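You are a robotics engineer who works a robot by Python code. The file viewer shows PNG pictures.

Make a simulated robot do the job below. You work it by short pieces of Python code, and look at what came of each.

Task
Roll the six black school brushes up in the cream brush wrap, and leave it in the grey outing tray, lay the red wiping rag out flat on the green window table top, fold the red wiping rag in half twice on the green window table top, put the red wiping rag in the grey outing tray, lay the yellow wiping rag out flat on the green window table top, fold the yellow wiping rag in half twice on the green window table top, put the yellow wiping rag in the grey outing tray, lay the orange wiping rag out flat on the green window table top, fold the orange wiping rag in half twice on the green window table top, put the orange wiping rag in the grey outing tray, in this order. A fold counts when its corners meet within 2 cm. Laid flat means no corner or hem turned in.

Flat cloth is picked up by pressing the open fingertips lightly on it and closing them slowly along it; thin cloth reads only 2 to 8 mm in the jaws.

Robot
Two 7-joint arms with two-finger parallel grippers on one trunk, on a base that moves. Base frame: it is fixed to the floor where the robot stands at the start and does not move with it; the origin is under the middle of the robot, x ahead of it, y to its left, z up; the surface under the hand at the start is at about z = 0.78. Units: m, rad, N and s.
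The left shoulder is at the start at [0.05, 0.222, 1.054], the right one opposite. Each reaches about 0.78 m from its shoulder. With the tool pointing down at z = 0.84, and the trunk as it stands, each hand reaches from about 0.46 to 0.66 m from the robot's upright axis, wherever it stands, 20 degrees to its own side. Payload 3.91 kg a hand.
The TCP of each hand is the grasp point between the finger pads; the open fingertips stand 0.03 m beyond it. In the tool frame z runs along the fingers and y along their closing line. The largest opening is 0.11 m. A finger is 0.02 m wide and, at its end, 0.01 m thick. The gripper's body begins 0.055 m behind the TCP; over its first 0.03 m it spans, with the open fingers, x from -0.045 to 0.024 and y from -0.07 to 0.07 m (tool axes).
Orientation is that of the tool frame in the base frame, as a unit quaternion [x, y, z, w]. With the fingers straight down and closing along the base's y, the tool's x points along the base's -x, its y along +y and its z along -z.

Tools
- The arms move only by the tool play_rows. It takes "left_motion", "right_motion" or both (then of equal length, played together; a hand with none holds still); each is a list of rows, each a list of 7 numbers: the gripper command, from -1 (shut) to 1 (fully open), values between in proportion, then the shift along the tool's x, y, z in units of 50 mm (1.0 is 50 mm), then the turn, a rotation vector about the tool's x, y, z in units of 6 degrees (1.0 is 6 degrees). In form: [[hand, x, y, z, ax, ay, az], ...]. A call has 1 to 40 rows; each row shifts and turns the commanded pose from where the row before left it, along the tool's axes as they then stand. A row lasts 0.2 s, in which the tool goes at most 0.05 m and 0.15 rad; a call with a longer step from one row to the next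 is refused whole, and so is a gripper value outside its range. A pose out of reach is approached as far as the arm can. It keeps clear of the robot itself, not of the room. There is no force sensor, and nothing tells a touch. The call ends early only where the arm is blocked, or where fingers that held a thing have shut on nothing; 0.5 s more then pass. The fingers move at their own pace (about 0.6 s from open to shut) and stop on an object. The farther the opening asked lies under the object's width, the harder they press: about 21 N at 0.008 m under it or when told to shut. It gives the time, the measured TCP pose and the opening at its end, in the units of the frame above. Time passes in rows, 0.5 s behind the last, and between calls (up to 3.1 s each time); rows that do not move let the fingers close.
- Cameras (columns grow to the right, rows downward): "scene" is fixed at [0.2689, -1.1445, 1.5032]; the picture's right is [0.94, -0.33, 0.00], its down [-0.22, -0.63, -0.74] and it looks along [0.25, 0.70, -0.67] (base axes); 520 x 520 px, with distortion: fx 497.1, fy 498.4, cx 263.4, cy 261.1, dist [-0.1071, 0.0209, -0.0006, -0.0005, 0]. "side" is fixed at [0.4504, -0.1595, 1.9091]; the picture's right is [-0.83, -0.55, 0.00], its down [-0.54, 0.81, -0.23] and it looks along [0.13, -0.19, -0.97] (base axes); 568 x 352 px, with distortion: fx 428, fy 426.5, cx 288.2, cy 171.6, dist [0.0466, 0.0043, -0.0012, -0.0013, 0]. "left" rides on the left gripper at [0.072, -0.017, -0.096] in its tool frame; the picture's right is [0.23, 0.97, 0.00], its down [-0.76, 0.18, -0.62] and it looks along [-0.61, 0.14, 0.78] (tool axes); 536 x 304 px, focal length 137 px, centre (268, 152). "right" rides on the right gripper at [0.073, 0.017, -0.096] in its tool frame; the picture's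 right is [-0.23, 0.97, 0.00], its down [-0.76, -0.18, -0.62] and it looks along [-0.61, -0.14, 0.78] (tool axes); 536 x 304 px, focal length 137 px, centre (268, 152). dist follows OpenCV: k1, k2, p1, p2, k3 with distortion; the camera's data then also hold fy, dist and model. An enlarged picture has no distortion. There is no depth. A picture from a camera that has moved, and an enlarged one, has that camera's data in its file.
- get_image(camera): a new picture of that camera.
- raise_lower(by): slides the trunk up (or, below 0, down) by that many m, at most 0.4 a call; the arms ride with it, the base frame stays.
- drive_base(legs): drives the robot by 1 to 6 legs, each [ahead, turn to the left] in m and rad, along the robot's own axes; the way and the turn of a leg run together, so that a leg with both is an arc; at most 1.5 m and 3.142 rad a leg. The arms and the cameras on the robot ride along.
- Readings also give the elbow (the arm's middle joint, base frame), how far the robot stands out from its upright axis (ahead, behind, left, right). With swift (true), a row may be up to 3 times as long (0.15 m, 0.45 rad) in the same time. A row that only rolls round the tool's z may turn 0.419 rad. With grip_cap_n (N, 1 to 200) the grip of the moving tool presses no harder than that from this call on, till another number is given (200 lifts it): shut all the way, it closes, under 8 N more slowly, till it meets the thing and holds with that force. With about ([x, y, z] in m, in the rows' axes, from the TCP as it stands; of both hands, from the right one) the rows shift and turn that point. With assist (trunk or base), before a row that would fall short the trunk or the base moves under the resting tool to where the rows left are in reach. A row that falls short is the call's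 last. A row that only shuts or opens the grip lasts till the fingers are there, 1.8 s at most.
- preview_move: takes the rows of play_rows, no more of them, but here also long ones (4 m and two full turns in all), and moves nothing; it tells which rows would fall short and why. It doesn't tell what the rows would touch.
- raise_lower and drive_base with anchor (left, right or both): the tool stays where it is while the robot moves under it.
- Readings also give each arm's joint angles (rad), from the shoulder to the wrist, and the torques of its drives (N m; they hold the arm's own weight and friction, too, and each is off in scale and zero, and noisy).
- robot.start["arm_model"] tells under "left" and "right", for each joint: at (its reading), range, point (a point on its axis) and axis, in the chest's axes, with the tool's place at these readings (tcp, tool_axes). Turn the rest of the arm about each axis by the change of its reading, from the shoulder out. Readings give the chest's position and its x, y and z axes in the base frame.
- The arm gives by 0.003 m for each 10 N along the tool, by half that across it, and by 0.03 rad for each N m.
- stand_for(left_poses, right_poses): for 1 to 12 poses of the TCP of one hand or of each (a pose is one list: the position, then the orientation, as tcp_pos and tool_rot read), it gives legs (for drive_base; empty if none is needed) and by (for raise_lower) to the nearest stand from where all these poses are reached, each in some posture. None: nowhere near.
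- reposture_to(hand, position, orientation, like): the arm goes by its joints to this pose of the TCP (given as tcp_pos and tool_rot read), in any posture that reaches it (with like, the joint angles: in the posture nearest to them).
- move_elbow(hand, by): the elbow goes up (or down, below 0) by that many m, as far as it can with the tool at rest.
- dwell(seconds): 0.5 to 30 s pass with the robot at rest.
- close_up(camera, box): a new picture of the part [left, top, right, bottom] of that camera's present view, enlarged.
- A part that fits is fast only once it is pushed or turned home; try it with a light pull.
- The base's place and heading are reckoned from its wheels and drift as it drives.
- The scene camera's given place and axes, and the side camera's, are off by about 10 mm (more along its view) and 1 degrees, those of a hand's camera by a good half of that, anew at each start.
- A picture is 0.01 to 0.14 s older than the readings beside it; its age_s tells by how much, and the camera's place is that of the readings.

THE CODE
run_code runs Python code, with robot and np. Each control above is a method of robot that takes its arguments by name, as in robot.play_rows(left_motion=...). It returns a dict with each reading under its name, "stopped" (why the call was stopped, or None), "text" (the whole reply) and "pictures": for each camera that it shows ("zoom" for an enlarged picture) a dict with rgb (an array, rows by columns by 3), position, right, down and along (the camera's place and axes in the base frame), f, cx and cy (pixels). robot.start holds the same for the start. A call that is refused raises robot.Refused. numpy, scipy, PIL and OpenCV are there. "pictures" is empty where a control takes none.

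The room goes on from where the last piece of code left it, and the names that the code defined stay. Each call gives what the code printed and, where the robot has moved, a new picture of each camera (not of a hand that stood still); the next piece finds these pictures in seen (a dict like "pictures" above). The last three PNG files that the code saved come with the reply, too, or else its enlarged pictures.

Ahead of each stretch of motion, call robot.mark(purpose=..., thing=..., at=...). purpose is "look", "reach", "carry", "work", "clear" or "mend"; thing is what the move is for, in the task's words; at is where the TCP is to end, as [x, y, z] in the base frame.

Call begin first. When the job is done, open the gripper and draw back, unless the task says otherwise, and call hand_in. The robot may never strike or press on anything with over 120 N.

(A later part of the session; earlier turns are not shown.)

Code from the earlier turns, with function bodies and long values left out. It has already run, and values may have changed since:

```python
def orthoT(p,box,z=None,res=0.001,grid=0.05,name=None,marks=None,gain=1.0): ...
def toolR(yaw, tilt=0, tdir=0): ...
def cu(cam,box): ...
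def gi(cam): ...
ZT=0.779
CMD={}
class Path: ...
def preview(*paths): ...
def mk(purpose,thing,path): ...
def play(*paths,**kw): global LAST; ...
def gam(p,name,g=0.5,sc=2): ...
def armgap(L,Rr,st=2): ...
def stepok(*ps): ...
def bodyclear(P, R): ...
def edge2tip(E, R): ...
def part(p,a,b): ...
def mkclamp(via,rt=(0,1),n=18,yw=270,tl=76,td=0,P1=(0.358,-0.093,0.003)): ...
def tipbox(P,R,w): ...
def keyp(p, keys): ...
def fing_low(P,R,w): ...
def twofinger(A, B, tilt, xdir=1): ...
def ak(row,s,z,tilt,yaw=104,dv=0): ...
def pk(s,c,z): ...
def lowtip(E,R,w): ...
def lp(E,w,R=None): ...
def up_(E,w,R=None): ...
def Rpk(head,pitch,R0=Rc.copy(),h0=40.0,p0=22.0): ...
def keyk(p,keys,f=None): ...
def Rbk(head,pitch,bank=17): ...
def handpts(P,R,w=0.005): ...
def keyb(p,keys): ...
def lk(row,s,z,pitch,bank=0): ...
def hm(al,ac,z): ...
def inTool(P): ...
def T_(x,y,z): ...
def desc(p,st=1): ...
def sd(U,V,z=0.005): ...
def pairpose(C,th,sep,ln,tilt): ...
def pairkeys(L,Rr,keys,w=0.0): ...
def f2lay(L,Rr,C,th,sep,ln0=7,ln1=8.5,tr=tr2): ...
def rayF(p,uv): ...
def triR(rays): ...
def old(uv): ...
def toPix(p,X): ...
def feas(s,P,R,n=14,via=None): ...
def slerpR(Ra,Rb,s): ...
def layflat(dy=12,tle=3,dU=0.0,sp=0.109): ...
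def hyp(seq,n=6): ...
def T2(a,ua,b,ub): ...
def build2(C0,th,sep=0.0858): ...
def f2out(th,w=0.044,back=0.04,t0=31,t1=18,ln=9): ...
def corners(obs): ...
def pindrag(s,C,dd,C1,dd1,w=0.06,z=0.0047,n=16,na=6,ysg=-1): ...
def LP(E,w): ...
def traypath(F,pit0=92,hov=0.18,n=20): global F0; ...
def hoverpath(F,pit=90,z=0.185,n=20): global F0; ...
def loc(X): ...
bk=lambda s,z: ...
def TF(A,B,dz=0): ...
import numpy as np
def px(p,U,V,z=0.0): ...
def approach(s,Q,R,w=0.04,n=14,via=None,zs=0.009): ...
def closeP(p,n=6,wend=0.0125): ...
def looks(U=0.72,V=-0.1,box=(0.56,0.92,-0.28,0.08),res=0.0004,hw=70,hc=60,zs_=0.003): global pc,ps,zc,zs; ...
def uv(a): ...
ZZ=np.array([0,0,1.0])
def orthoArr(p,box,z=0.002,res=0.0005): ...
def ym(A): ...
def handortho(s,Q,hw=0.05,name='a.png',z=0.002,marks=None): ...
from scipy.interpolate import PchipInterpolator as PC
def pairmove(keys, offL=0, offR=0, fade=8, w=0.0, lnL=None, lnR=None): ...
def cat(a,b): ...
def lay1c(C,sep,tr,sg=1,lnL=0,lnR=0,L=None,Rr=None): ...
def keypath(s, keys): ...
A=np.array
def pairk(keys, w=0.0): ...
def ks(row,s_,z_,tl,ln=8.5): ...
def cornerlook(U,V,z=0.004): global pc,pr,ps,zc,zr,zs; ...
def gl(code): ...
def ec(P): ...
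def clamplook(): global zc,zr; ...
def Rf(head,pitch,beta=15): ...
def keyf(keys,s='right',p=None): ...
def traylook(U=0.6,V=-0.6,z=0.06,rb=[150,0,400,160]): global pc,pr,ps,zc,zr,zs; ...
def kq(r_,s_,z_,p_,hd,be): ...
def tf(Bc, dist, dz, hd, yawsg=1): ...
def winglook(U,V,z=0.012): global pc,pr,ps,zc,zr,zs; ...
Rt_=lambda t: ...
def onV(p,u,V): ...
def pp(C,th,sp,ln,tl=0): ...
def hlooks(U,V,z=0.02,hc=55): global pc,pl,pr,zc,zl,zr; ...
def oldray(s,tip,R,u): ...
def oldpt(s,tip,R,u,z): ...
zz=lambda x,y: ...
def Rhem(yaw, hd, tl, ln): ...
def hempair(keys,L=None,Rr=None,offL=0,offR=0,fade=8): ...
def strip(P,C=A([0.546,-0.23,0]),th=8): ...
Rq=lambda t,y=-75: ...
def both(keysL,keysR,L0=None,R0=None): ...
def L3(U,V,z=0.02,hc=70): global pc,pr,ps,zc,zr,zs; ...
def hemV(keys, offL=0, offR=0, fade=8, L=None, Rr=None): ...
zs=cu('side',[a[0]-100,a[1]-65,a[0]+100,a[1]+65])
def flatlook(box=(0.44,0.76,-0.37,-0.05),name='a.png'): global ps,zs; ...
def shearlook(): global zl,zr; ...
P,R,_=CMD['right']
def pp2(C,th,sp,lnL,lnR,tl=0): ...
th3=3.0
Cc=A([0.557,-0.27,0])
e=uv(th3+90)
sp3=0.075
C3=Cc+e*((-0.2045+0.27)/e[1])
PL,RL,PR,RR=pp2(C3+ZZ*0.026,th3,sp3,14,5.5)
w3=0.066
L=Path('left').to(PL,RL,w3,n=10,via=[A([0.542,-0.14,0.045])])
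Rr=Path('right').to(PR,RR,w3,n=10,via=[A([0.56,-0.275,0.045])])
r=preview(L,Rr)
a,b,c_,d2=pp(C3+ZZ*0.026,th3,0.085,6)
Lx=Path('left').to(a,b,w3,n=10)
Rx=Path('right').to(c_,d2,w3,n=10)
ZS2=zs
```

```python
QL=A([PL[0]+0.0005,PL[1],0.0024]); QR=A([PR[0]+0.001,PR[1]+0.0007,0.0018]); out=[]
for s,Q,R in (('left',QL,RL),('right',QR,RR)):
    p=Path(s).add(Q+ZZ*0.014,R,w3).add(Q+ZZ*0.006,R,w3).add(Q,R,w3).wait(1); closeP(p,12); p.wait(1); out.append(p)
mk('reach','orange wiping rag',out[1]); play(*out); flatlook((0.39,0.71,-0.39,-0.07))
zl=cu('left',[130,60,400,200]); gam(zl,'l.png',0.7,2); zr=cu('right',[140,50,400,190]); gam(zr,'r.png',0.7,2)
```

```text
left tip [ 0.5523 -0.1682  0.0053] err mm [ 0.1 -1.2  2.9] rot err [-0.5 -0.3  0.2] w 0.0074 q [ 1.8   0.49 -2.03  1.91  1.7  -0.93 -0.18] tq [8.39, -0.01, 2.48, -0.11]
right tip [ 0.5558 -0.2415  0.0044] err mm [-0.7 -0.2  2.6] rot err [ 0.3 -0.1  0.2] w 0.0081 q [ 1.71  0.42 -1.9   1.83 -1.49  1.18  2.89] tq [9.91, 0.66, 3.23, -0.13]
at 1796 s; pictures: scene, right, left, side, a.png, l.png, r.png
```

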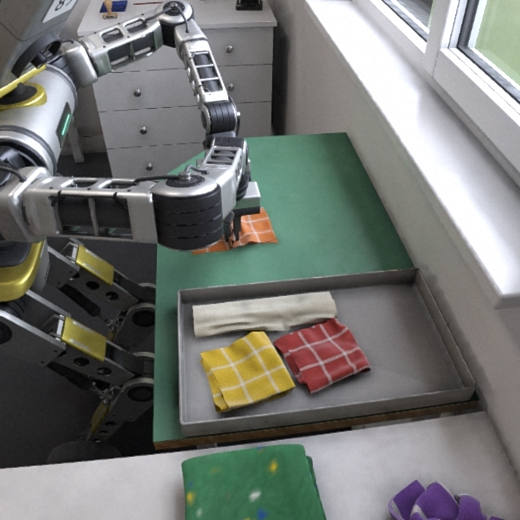

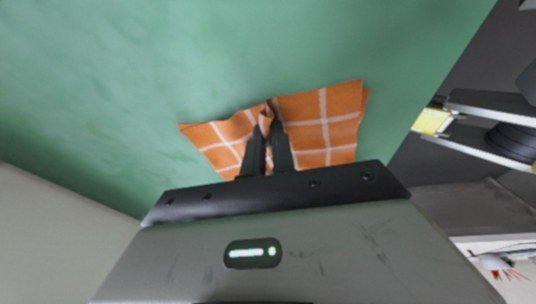

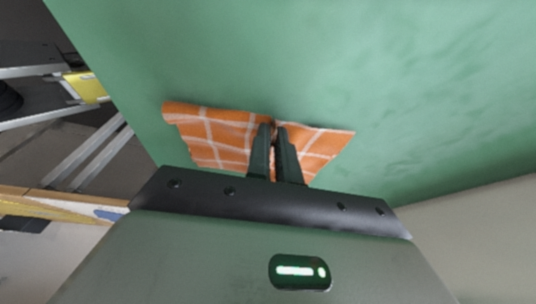

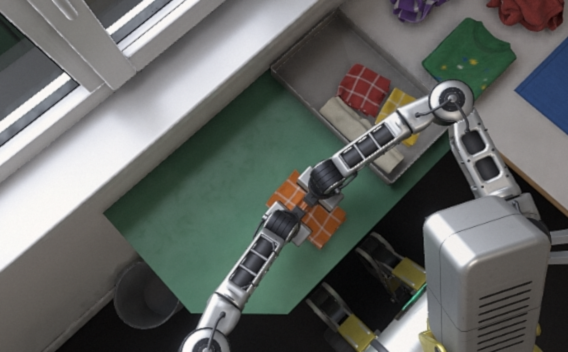

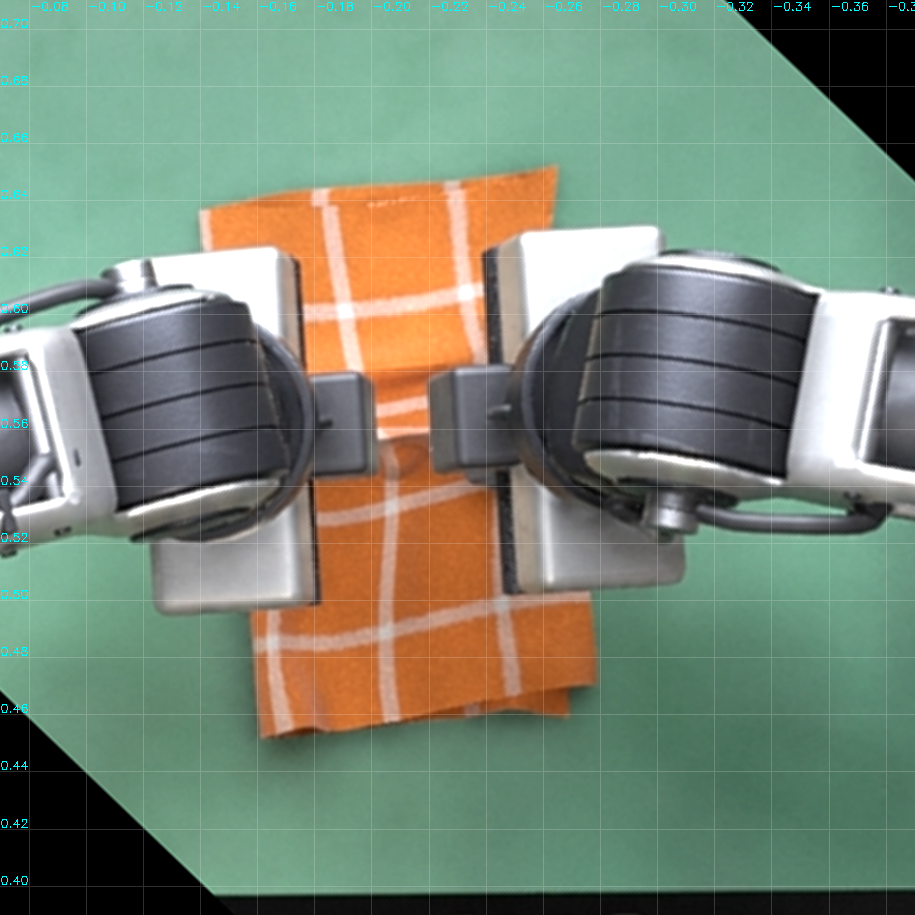

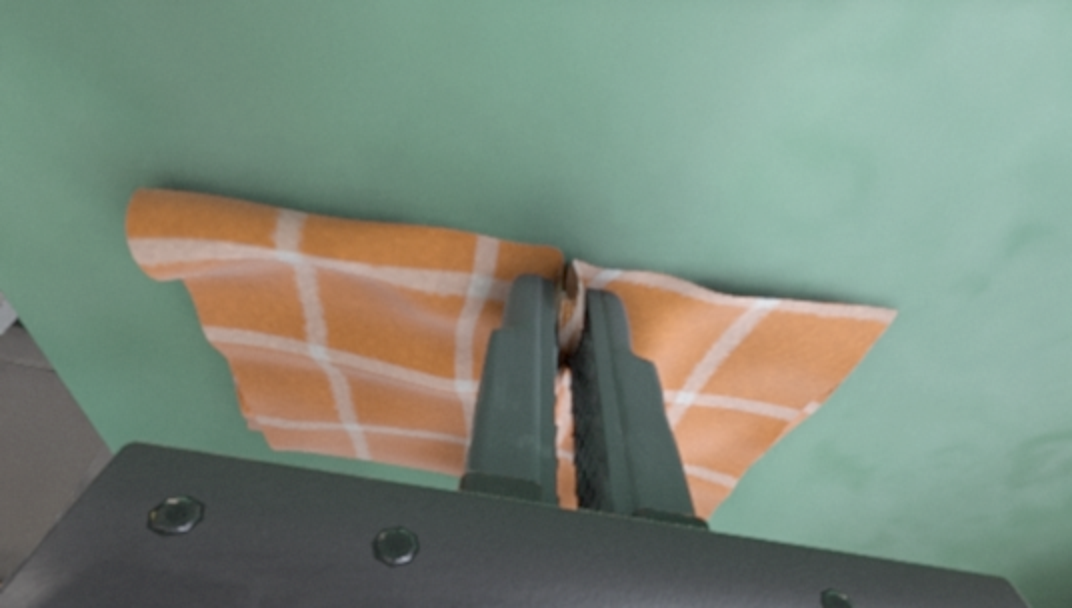

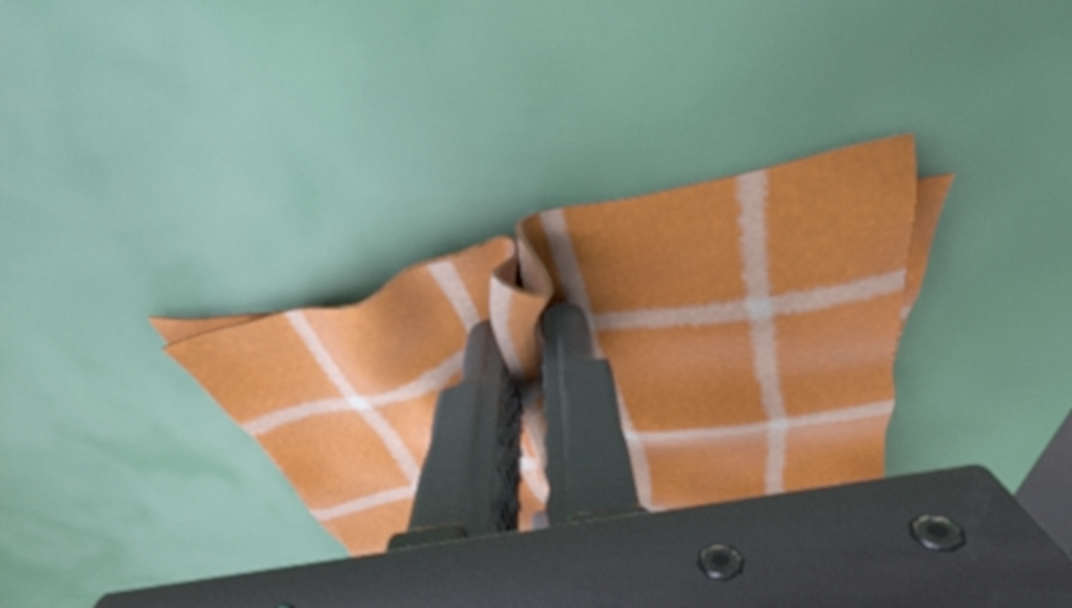

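```python
def pairk2(keys,lnL=14,lnR=5.5,L=None,Rr=None,dzL=0.0006):
    K=np.array(keys,float); f=PC(K[:,0],K[:,1:]); L=L or Path('left'); Rr=Rr or Path('right')
    for i in range(1,int(K[-1,0])+1):
        U,V,z,th,sp,tl=f(i); a,b,c_,d2=pp2(A([U,V,z]),th,sp,lnL,lnR,tl); L.add(a+ZZ*dzL,b,0.0); Rr.add(c_,d2,0.0)
    return L,Rr
c=(CMD['left'][0]+CMD['right'][0])/2; print(c, np.linalg.norm(CMD['left'][0]-CMD['right'][0]))
sp=0.0742
KA=[(0,c[0],c[1],0.002,3,sp,0),(2,c[0],c[1],0.02,3,sp,0),(6,c[0]-0.002,c[1]-0.001,0.085,3.5,sp,0),(9,0.535,-0.215,0.126,6,sp,3),(15,0.45,-0.262,0.134,14,sp,20),(22,0.352,-0.305,0.117,18,sp,40),(25,0.352,-0.305,0.081,18,sp,40)]
L,Rr=pairk2(KA); print(stepok(L),stepok(Rr))
C4=A([0.352,-0.305,0]); KB=[(0,0.352,-0.305,0.081,18,sp,40)]+[(r_,*(C4+uv(18)*s_)[:2],z_,18,sp,t_) for r_,s_,z_,t_ in ((3,.028,.068,40),(7,.08,.055,38),(11,.135,.043,35),(15,.18,.024,32),(18,.20,.0135,31))]
La=Path('left'); La.pts=list(L.pts); Ra=Path('right'); Ra.pts=list(Rr.pts); pairk2(KB,L=La,Rr=Ra)
armgap(La,Ra,3); r=preview(La,Ra); print(stepok(La),stepok(Ra)); print(min(bodyclear(P,R) for P,R,_ in La.pts),min(bodyclear(P,R) for P,R,_ in Ra.pts))
```

```text
[ 0.5543 -0.2041  0.0021] 0.07433148118777795
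max step 0.067 0.019
max step 0.067 0.018
True True
(0, 10, (0.1)) (3, 10, (0.13)) (6, 10, (0.18)) (9, 10, (0.22)) (12, 10, (0.22)) (15, 10, (0.22)) (18, 10, (0.2)) (21, 10, (0.21)) (24, 10, (0.18)) (27, 10, (0.16)) (30, 10, (0.15)) (33, 10, (0.14)) (36, 10, (0.13)) (39, 10, (0.12)) (42, 10, (0.11)) (43, 10, (0.1))
[ 1.62  0.41 -1.89  1.57  2.24 -1.14 -0.27] [ 1.58  0.27 -1.84  1.28 -1.07  1.68  2.25]
43 rows: every row is in reach
max step 0.067 0.019
max step 0.067 0.018
True True
0.043765504167587746 0.04799938563808047
at 1796 s; pictures: scene, side
```

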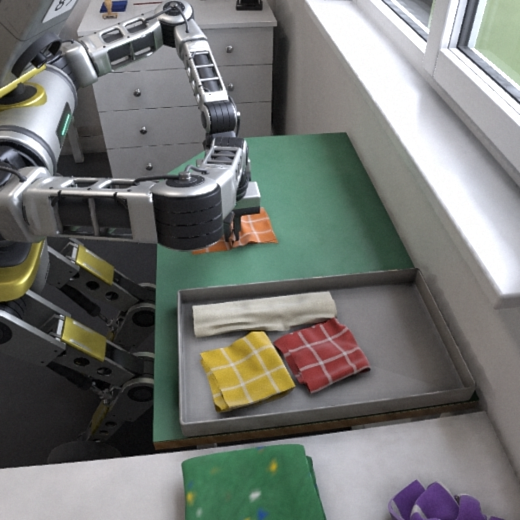

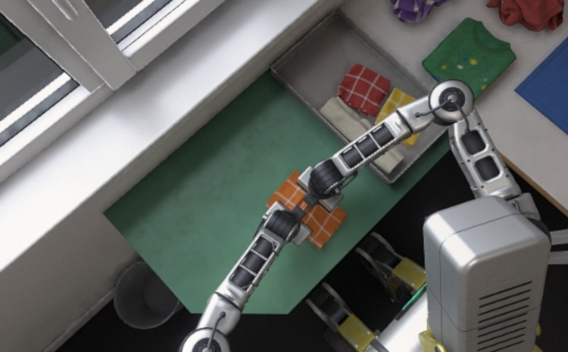

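```python
mk('work','orange wiping rag',Ra); play(part(La,0,10),part(Ra,0,10)); hlooks(0.535,-0.215,0.06,45)
```

```text
left tip [ 0.5304 -0.1785  0.1255] err mm [-0.7 -0.4 -1.1] rot err [-0.1 -0.1  0.2] w 0.0047 q [ 2.01  0.52 -1.86  1.94  2.   -1.15 -0.15] tq [10.49, 0.57, 5.29, -1.78]
right tip [ 0.5382 -0.253   0.1245] err mm [-0.6 -1.1 -1.5] rot err [-0.1  0.   0.2] w 0.0065 q [ 1.9   0.48 -1.72  1.85 -1.21  1.43  2.8 ] tq [12.25, 0.82, 6.34, -1.2]
at 1799 s; pictures: scene, right, left, side, l.png, r.png, sc.png
```

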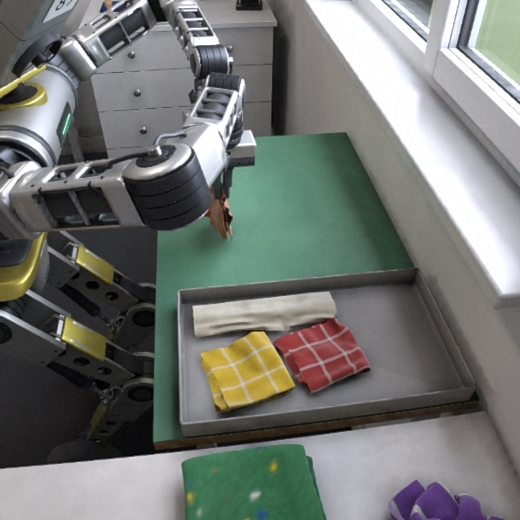

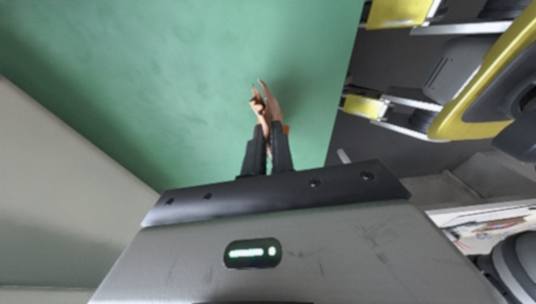

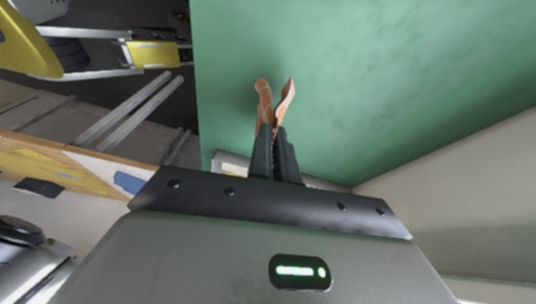

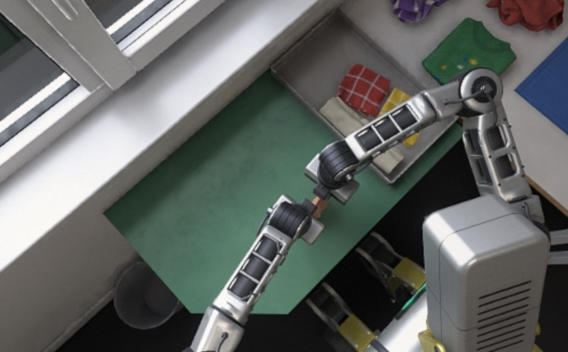

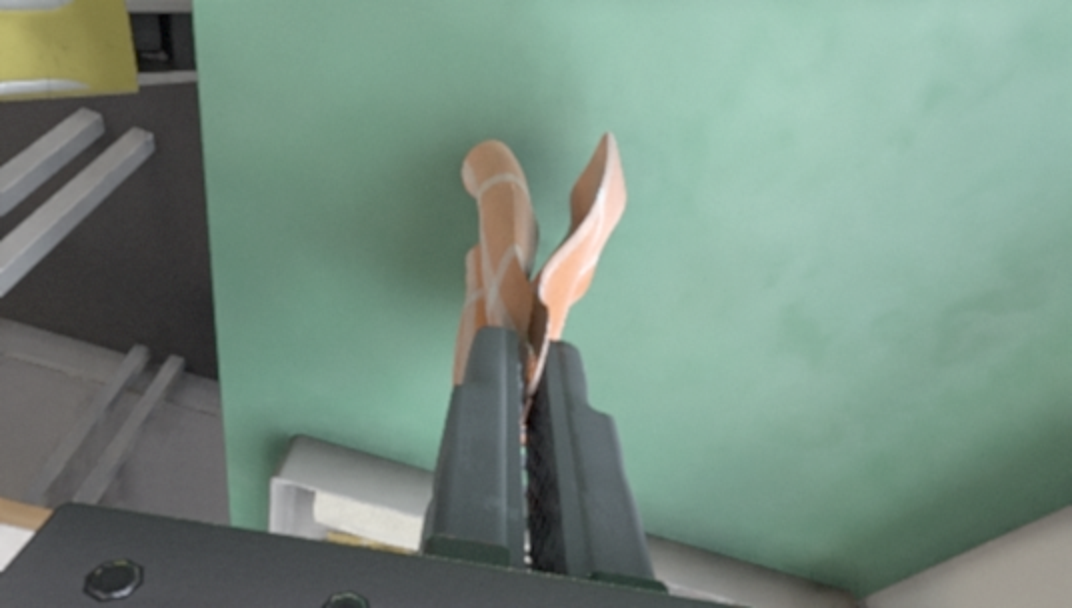

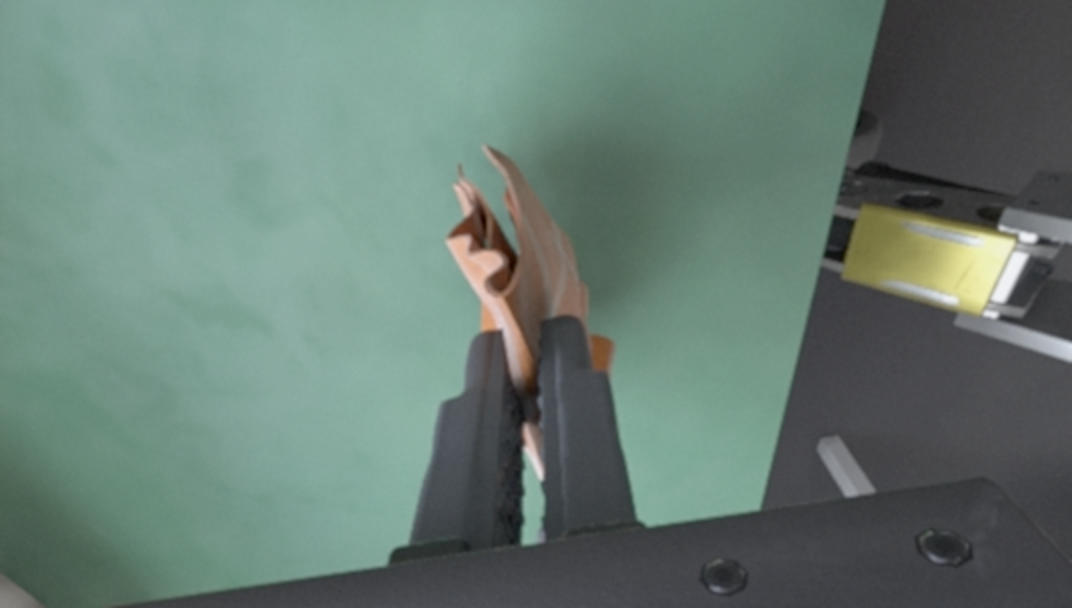

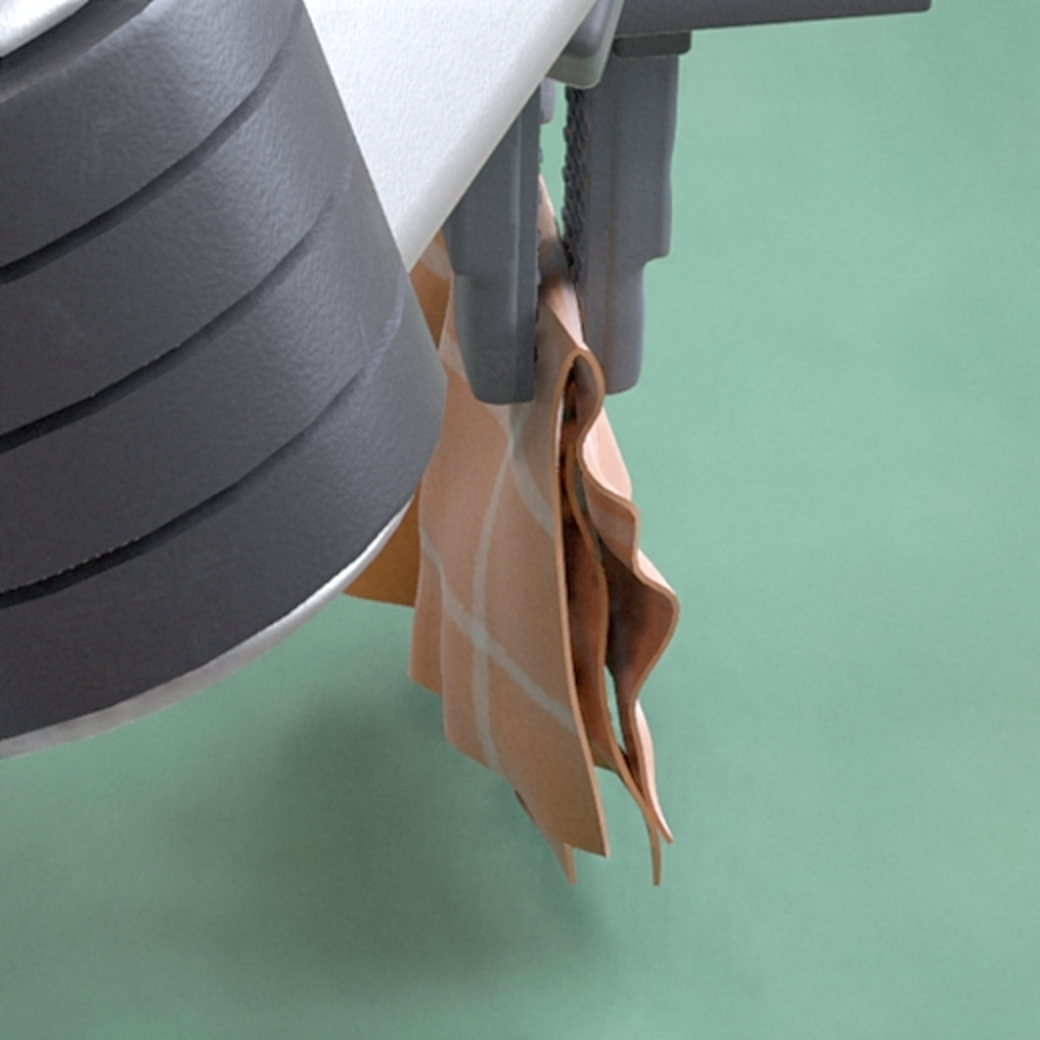

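```python
mk('work','orange wiping rag',Ra); play(part(La,9,26),part(Ra,9,26)); hlooks(0.36,-0.3,0.03,45)
```

```text
left tip [ 0.3402 -0.2706  0.0802] err mm [-0.4 -0.8 -1.4] rot err [-0.1  0.1  0.2] w 0.0047 q [ 1.76  0.34 -1.86  2.14  2.24 -0.78  0.27] tq [9.8, 1.1, 5.26, 0.09]
right tip [ 0.3629 -0.3417  0.0794] err mm [-0.6 -1.4 -1.6] rot err [-0.  -0.1 -0.2] w 0.0065 q [ 1.72  0.67 -1.83  2.14 -0.89  1.59  2.68] tq [10.79, 0.16, 5.32, 0.75]
at 1804 s; pictures: scene, right, left, side, l.png, r.png, sc.png
```

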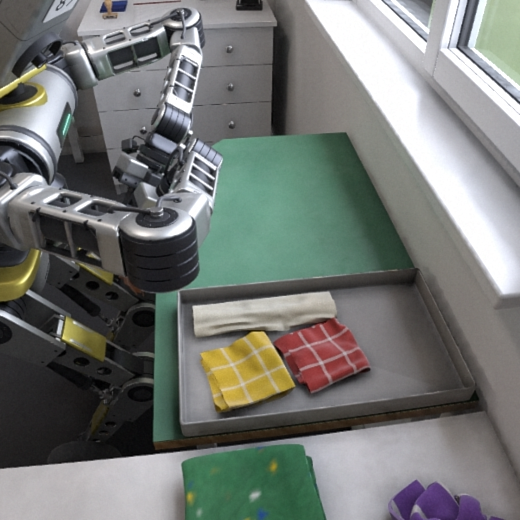

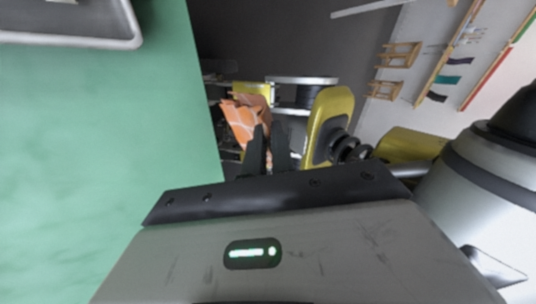

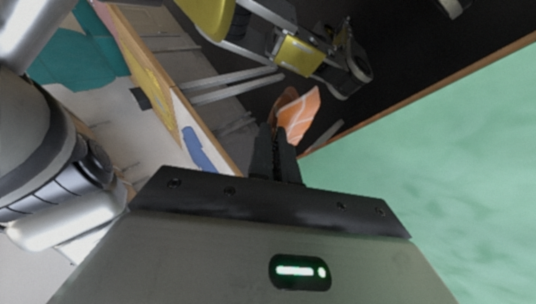

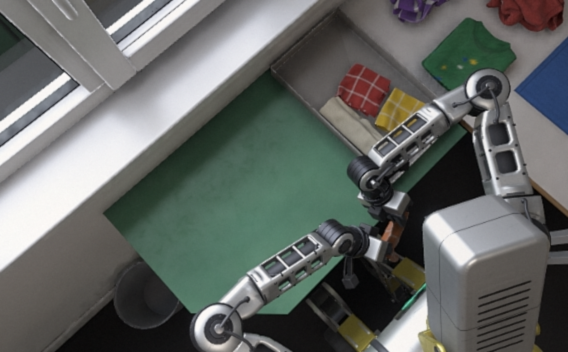

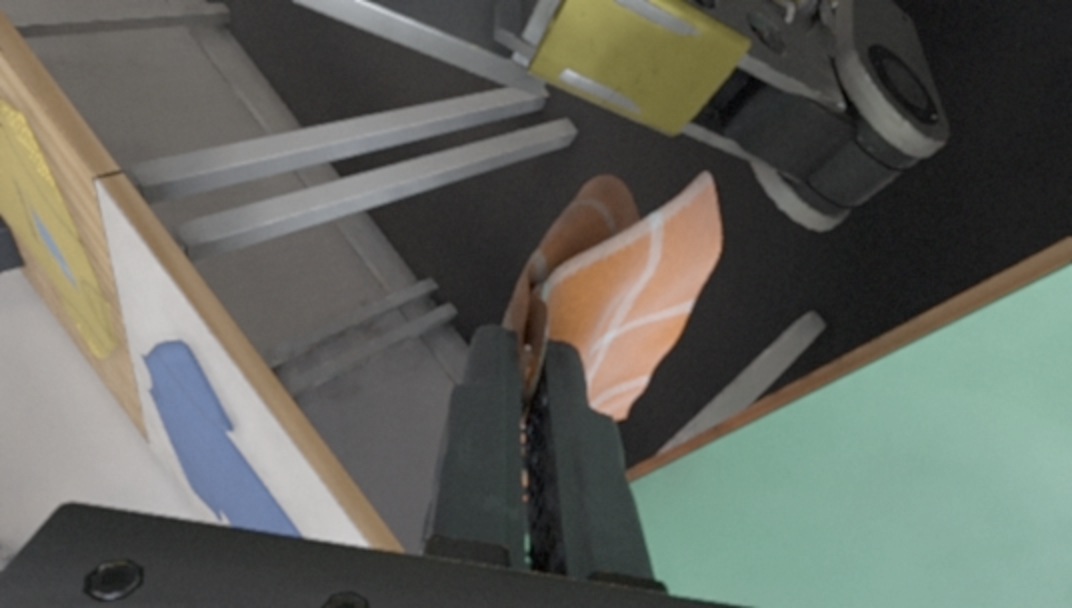

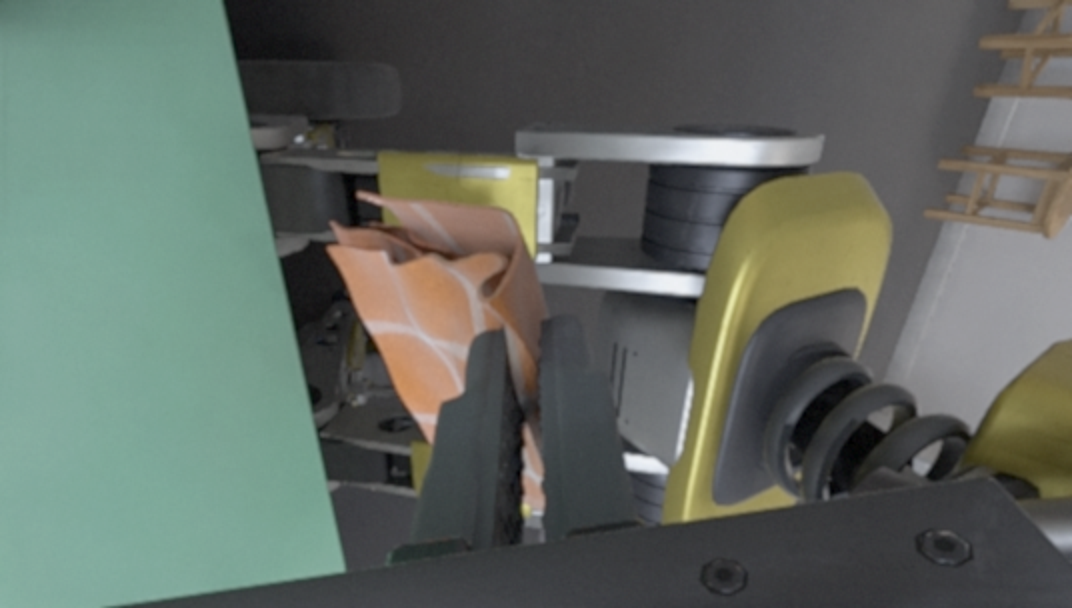

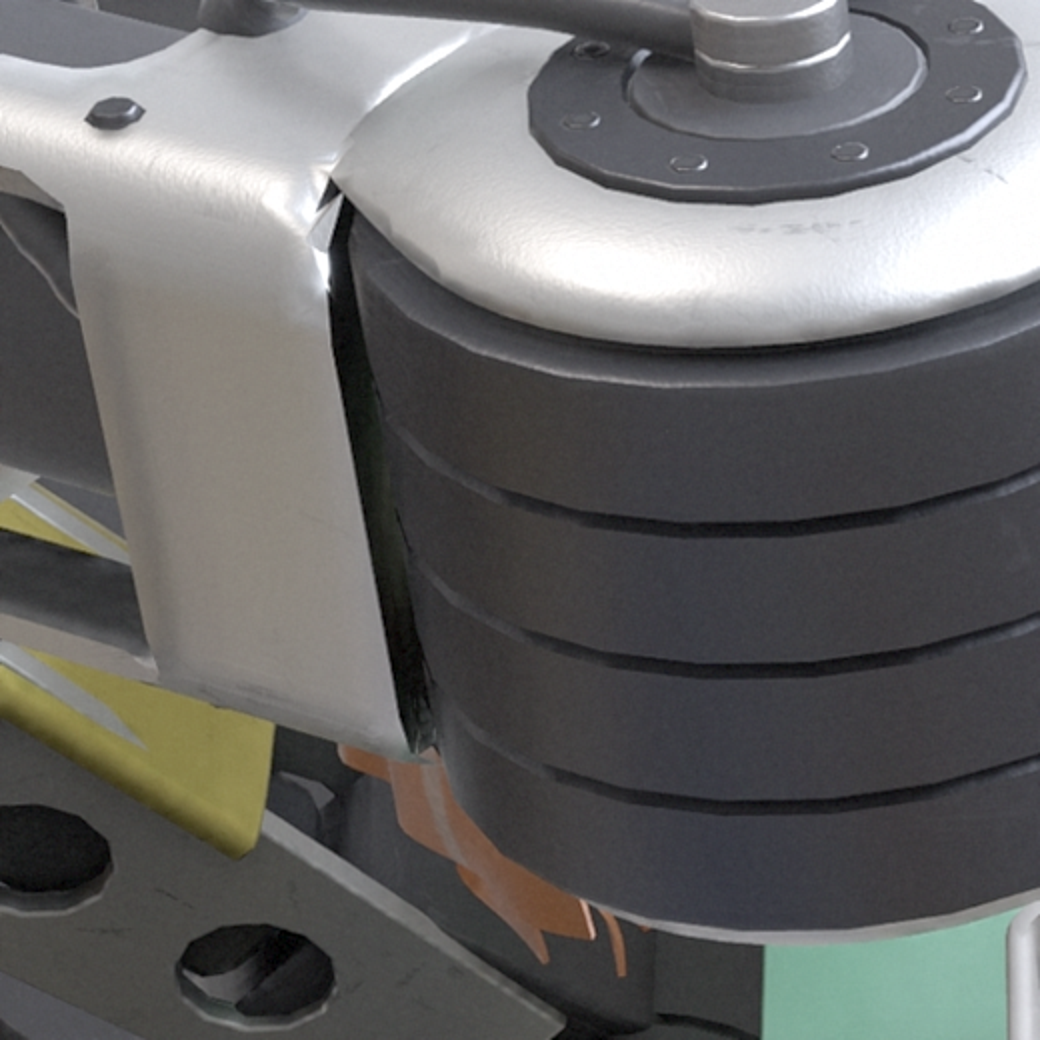

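```python
mk('work','orange wiping rag',Ra); play(part(La,25,44),part(Ra,25,44))
flatlook((0.38,0.62,-0.39,-0.15))
zl=cu('left',[130,30,330,160]); gam(zl,'l.png',0.7,2); zr=cu('right',[220,30,420,160]); gam(zr,'r.png',0.7,2)
```

```text
left tip [ 0.5306 -0.2078  0.013 ] err mm [-0.1  0.1 -1.1] rot err [ 0.  -0.2 -0. ] w 0.0047 q [ 1.63  0.41 -1.9   1.57  2.24 -1.12 -0.28] tq [12.52, 1.28, 5.01, 0.24]
right tip [ 0.5528 -0.2797  0.0123] err mm [-0.9 -1.2 -1.2] rot err [-0.1  0.   0. ] w 0.0065 q [ 1.58  0.28 -1.84  1.29 -1.07  1.68  2.25] tq [14.63, 0.59, 5.68, -0.03]
at 1808 s; pictures: scene, right, left, side, a.png, l.png, r.png
```

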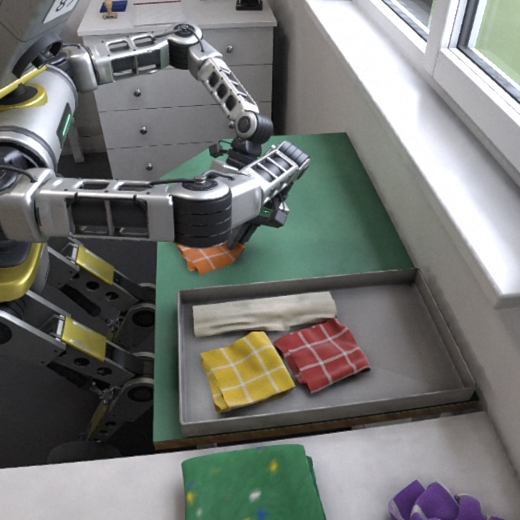

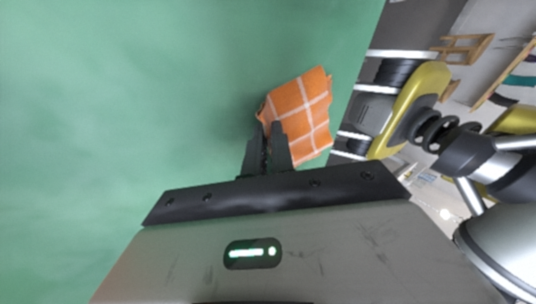

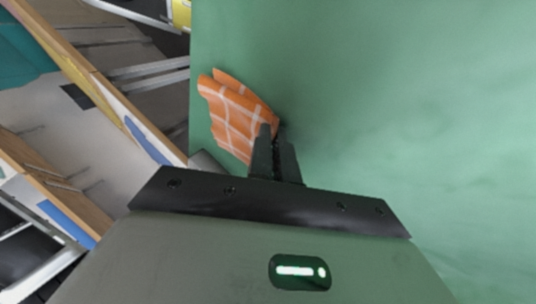

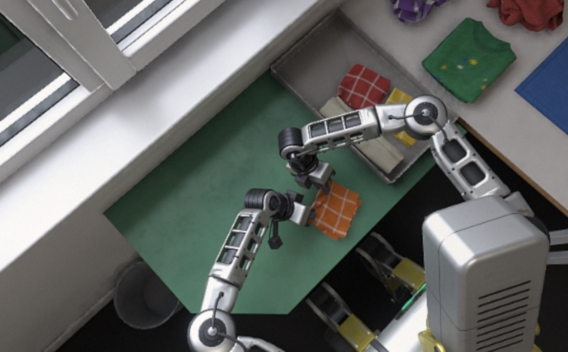

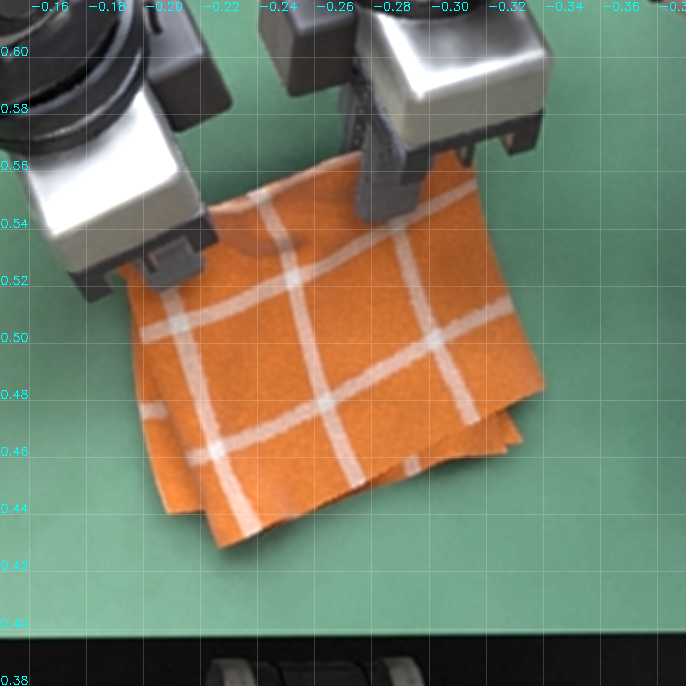

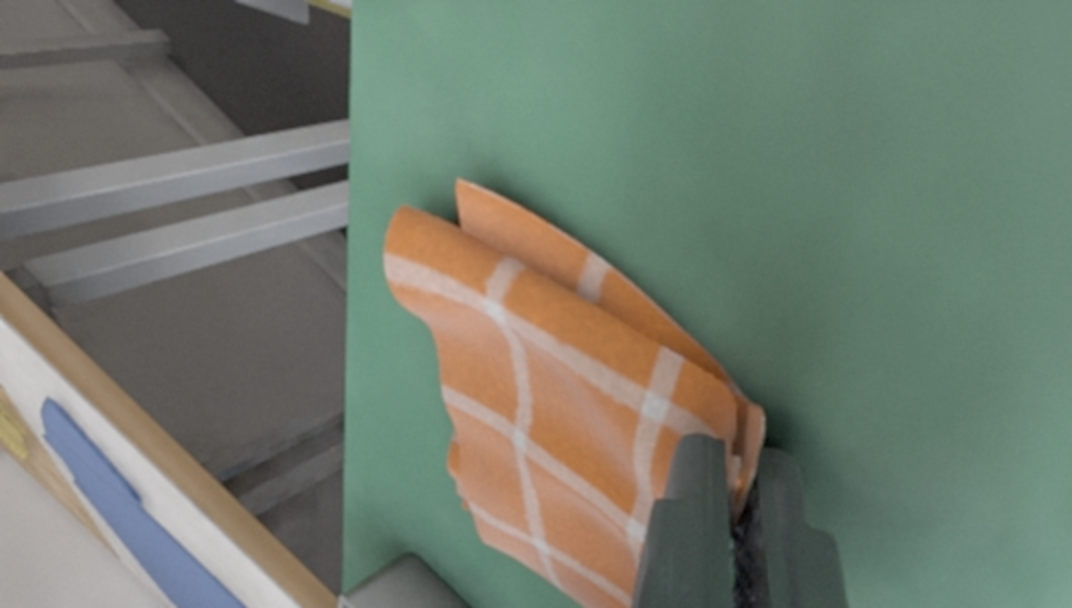

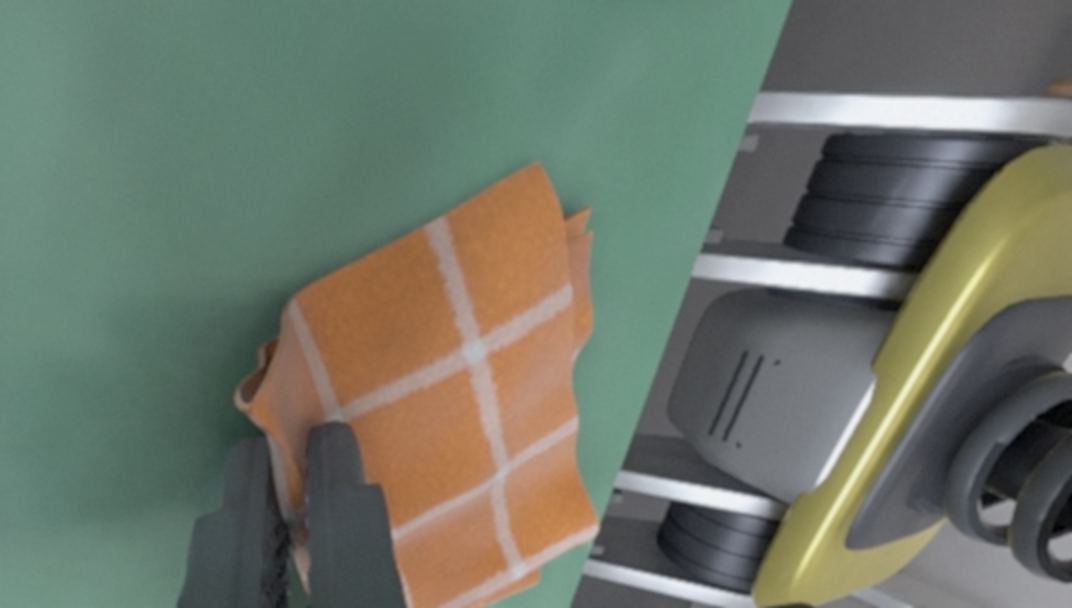

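```python
pc=gi('scene'); b=px(pc,0.51,-0.30,0.01); zc=cu('scene',[b[0]-36,b[1]-36,b[0]+36,b[1]+36]); gam(zc,'sc.png',0.7,2)
ps=gi('side'); a=px(ps,0.50,-0.275,0.01); zs=cu('side',[a[0]-48,a[1]-32,a[0]+48,a[1]+32]); gam(zs,'o1.png',0.8,2)
zr=cu('right',[240,55,350,125]); gam(zr,'r.png',0.7,2)
```

```text
at 1808 s; pictures: sc.png, o1.png, r.png
```

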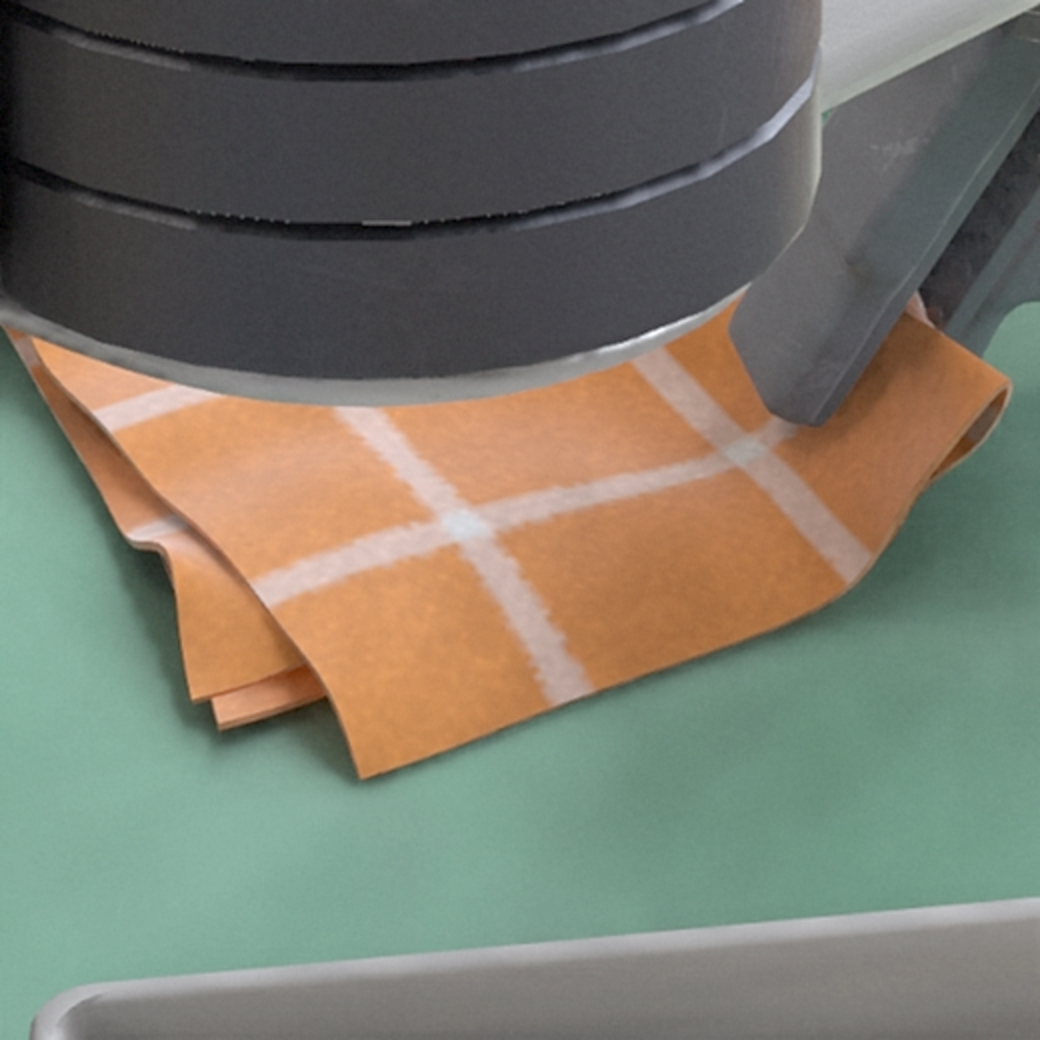

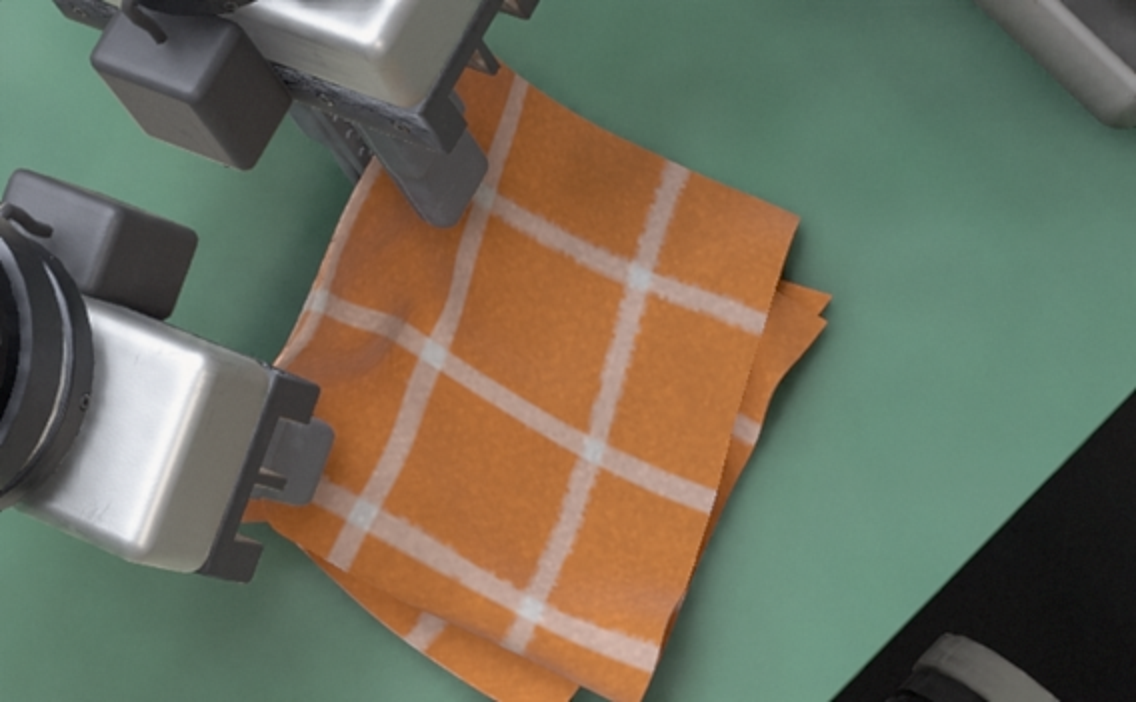

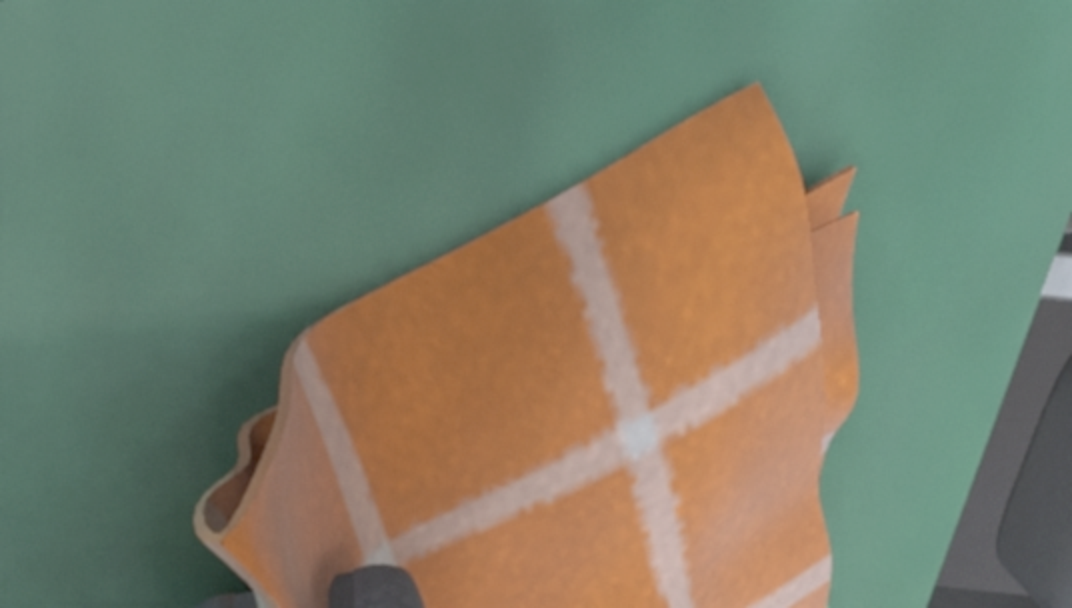

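```python
X=corners({'Tn':[(zs,(800,217)),(zc,(362,778))],'Bn':[(zs,(827,320)),(zc,(193,700))],'Bf':[(zs,(831,297)),(zc,(220,728))]})
out=[]; d=uv(18); w=0.044
for k,s in enumerate(('left','right')):
    p=Path(s); P,R,_=CMD[s]; P=P.copy(); u=R[:,1]*(1 if R[2,1]>0 else -1)
    for ww in (0.018,0.033,w,w): p.add(P+u*(ww-0.007)/2,R,ww)
    Pe=p.pts[-1][0]
    for i in range(1,8):
        f=i/7; Ri=pp2(np.zeros(3),18,0.075,14,5.5,31-13*f)[1+2*k]
        p.add(Pe+d*0.058*f+A([0,0,0.02*f*f+0.004*f])+uv(108)*(0.004*f*(1,-1)[k]),Ri,w)
    out.append(p)
L,Rr=out
print(stepok(L),stepok(Rr)); armgap(L,Rr,2); r=preview(L,Rr)
if 'short' not in r['text']:
    mk('clear','orange wiping rag',Rr); play(L,Rr); flatlook((0.38,0.62,-0.39,-0.15))
    pc=gi('scene'); b=px(pc,0.51,-0.30,0.01); zc=cu('scene',[b[0]-36,b[1]-36,b[0]+36,b[1]+36]); gam(zc,'sc.png',0.7,2)
    zr=cu('right',[240,55,400,165]); gam(zr,'r.png',0.7,2)
```

```text
Tn [ 0.4849 -0.3412  0.0018] [0.2 0.2]
Bn [ 0.4625 -0.3268  0.0053] [0.1 0.1]
Bf [ 0.4659 -0.3318  0.0044] [0.3 0.3]
Tn Bn 26.8
Tn Bf 21.3
Bn Bf 6.1
max step 0.032 0.01
max step 0.032 0.01
True True
(0, 10, (0.09)) (2, 10, (0.09)) (4, 10, (0.09)) (6, 12, (0.1)) (8, 14, (0.11)) (10, 16, (0.14)) (11, 17, (0.14))
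[ 1.78  0.43 -1.92  1.62  2.13 -1.11 -0.22] [ 1.68  0.31 -1.8   1.33 -1.15  1.59  2.25]
11 rows: every row is in reach
left tip [ 0.57   -0.1913  0.047 ] err mm [ 0.4 -0.2 -0.6] rot err [ 0.1 -0.  -0.1] w 0.0443 q [ 1.77  0.43 -1.92  1.62  2.12 -1.11 -0.22] tq [12.17, -0.14, 5.28, -1.13]
right tip [ 0.5943 -0.2701  0.0461] err mm [-0.7 -0.8 -1. ] rot err [-0.1 -0.1  0. ] w 0.0434 q [ 1.67  0.31 -1.8   1.34 -1.16  1.59  2.26] tq [14.76, 0.76, 5.92, 0.2]
at 1810 s; pictures: scene, right, left, side, a.png, sc.png, r.png
```

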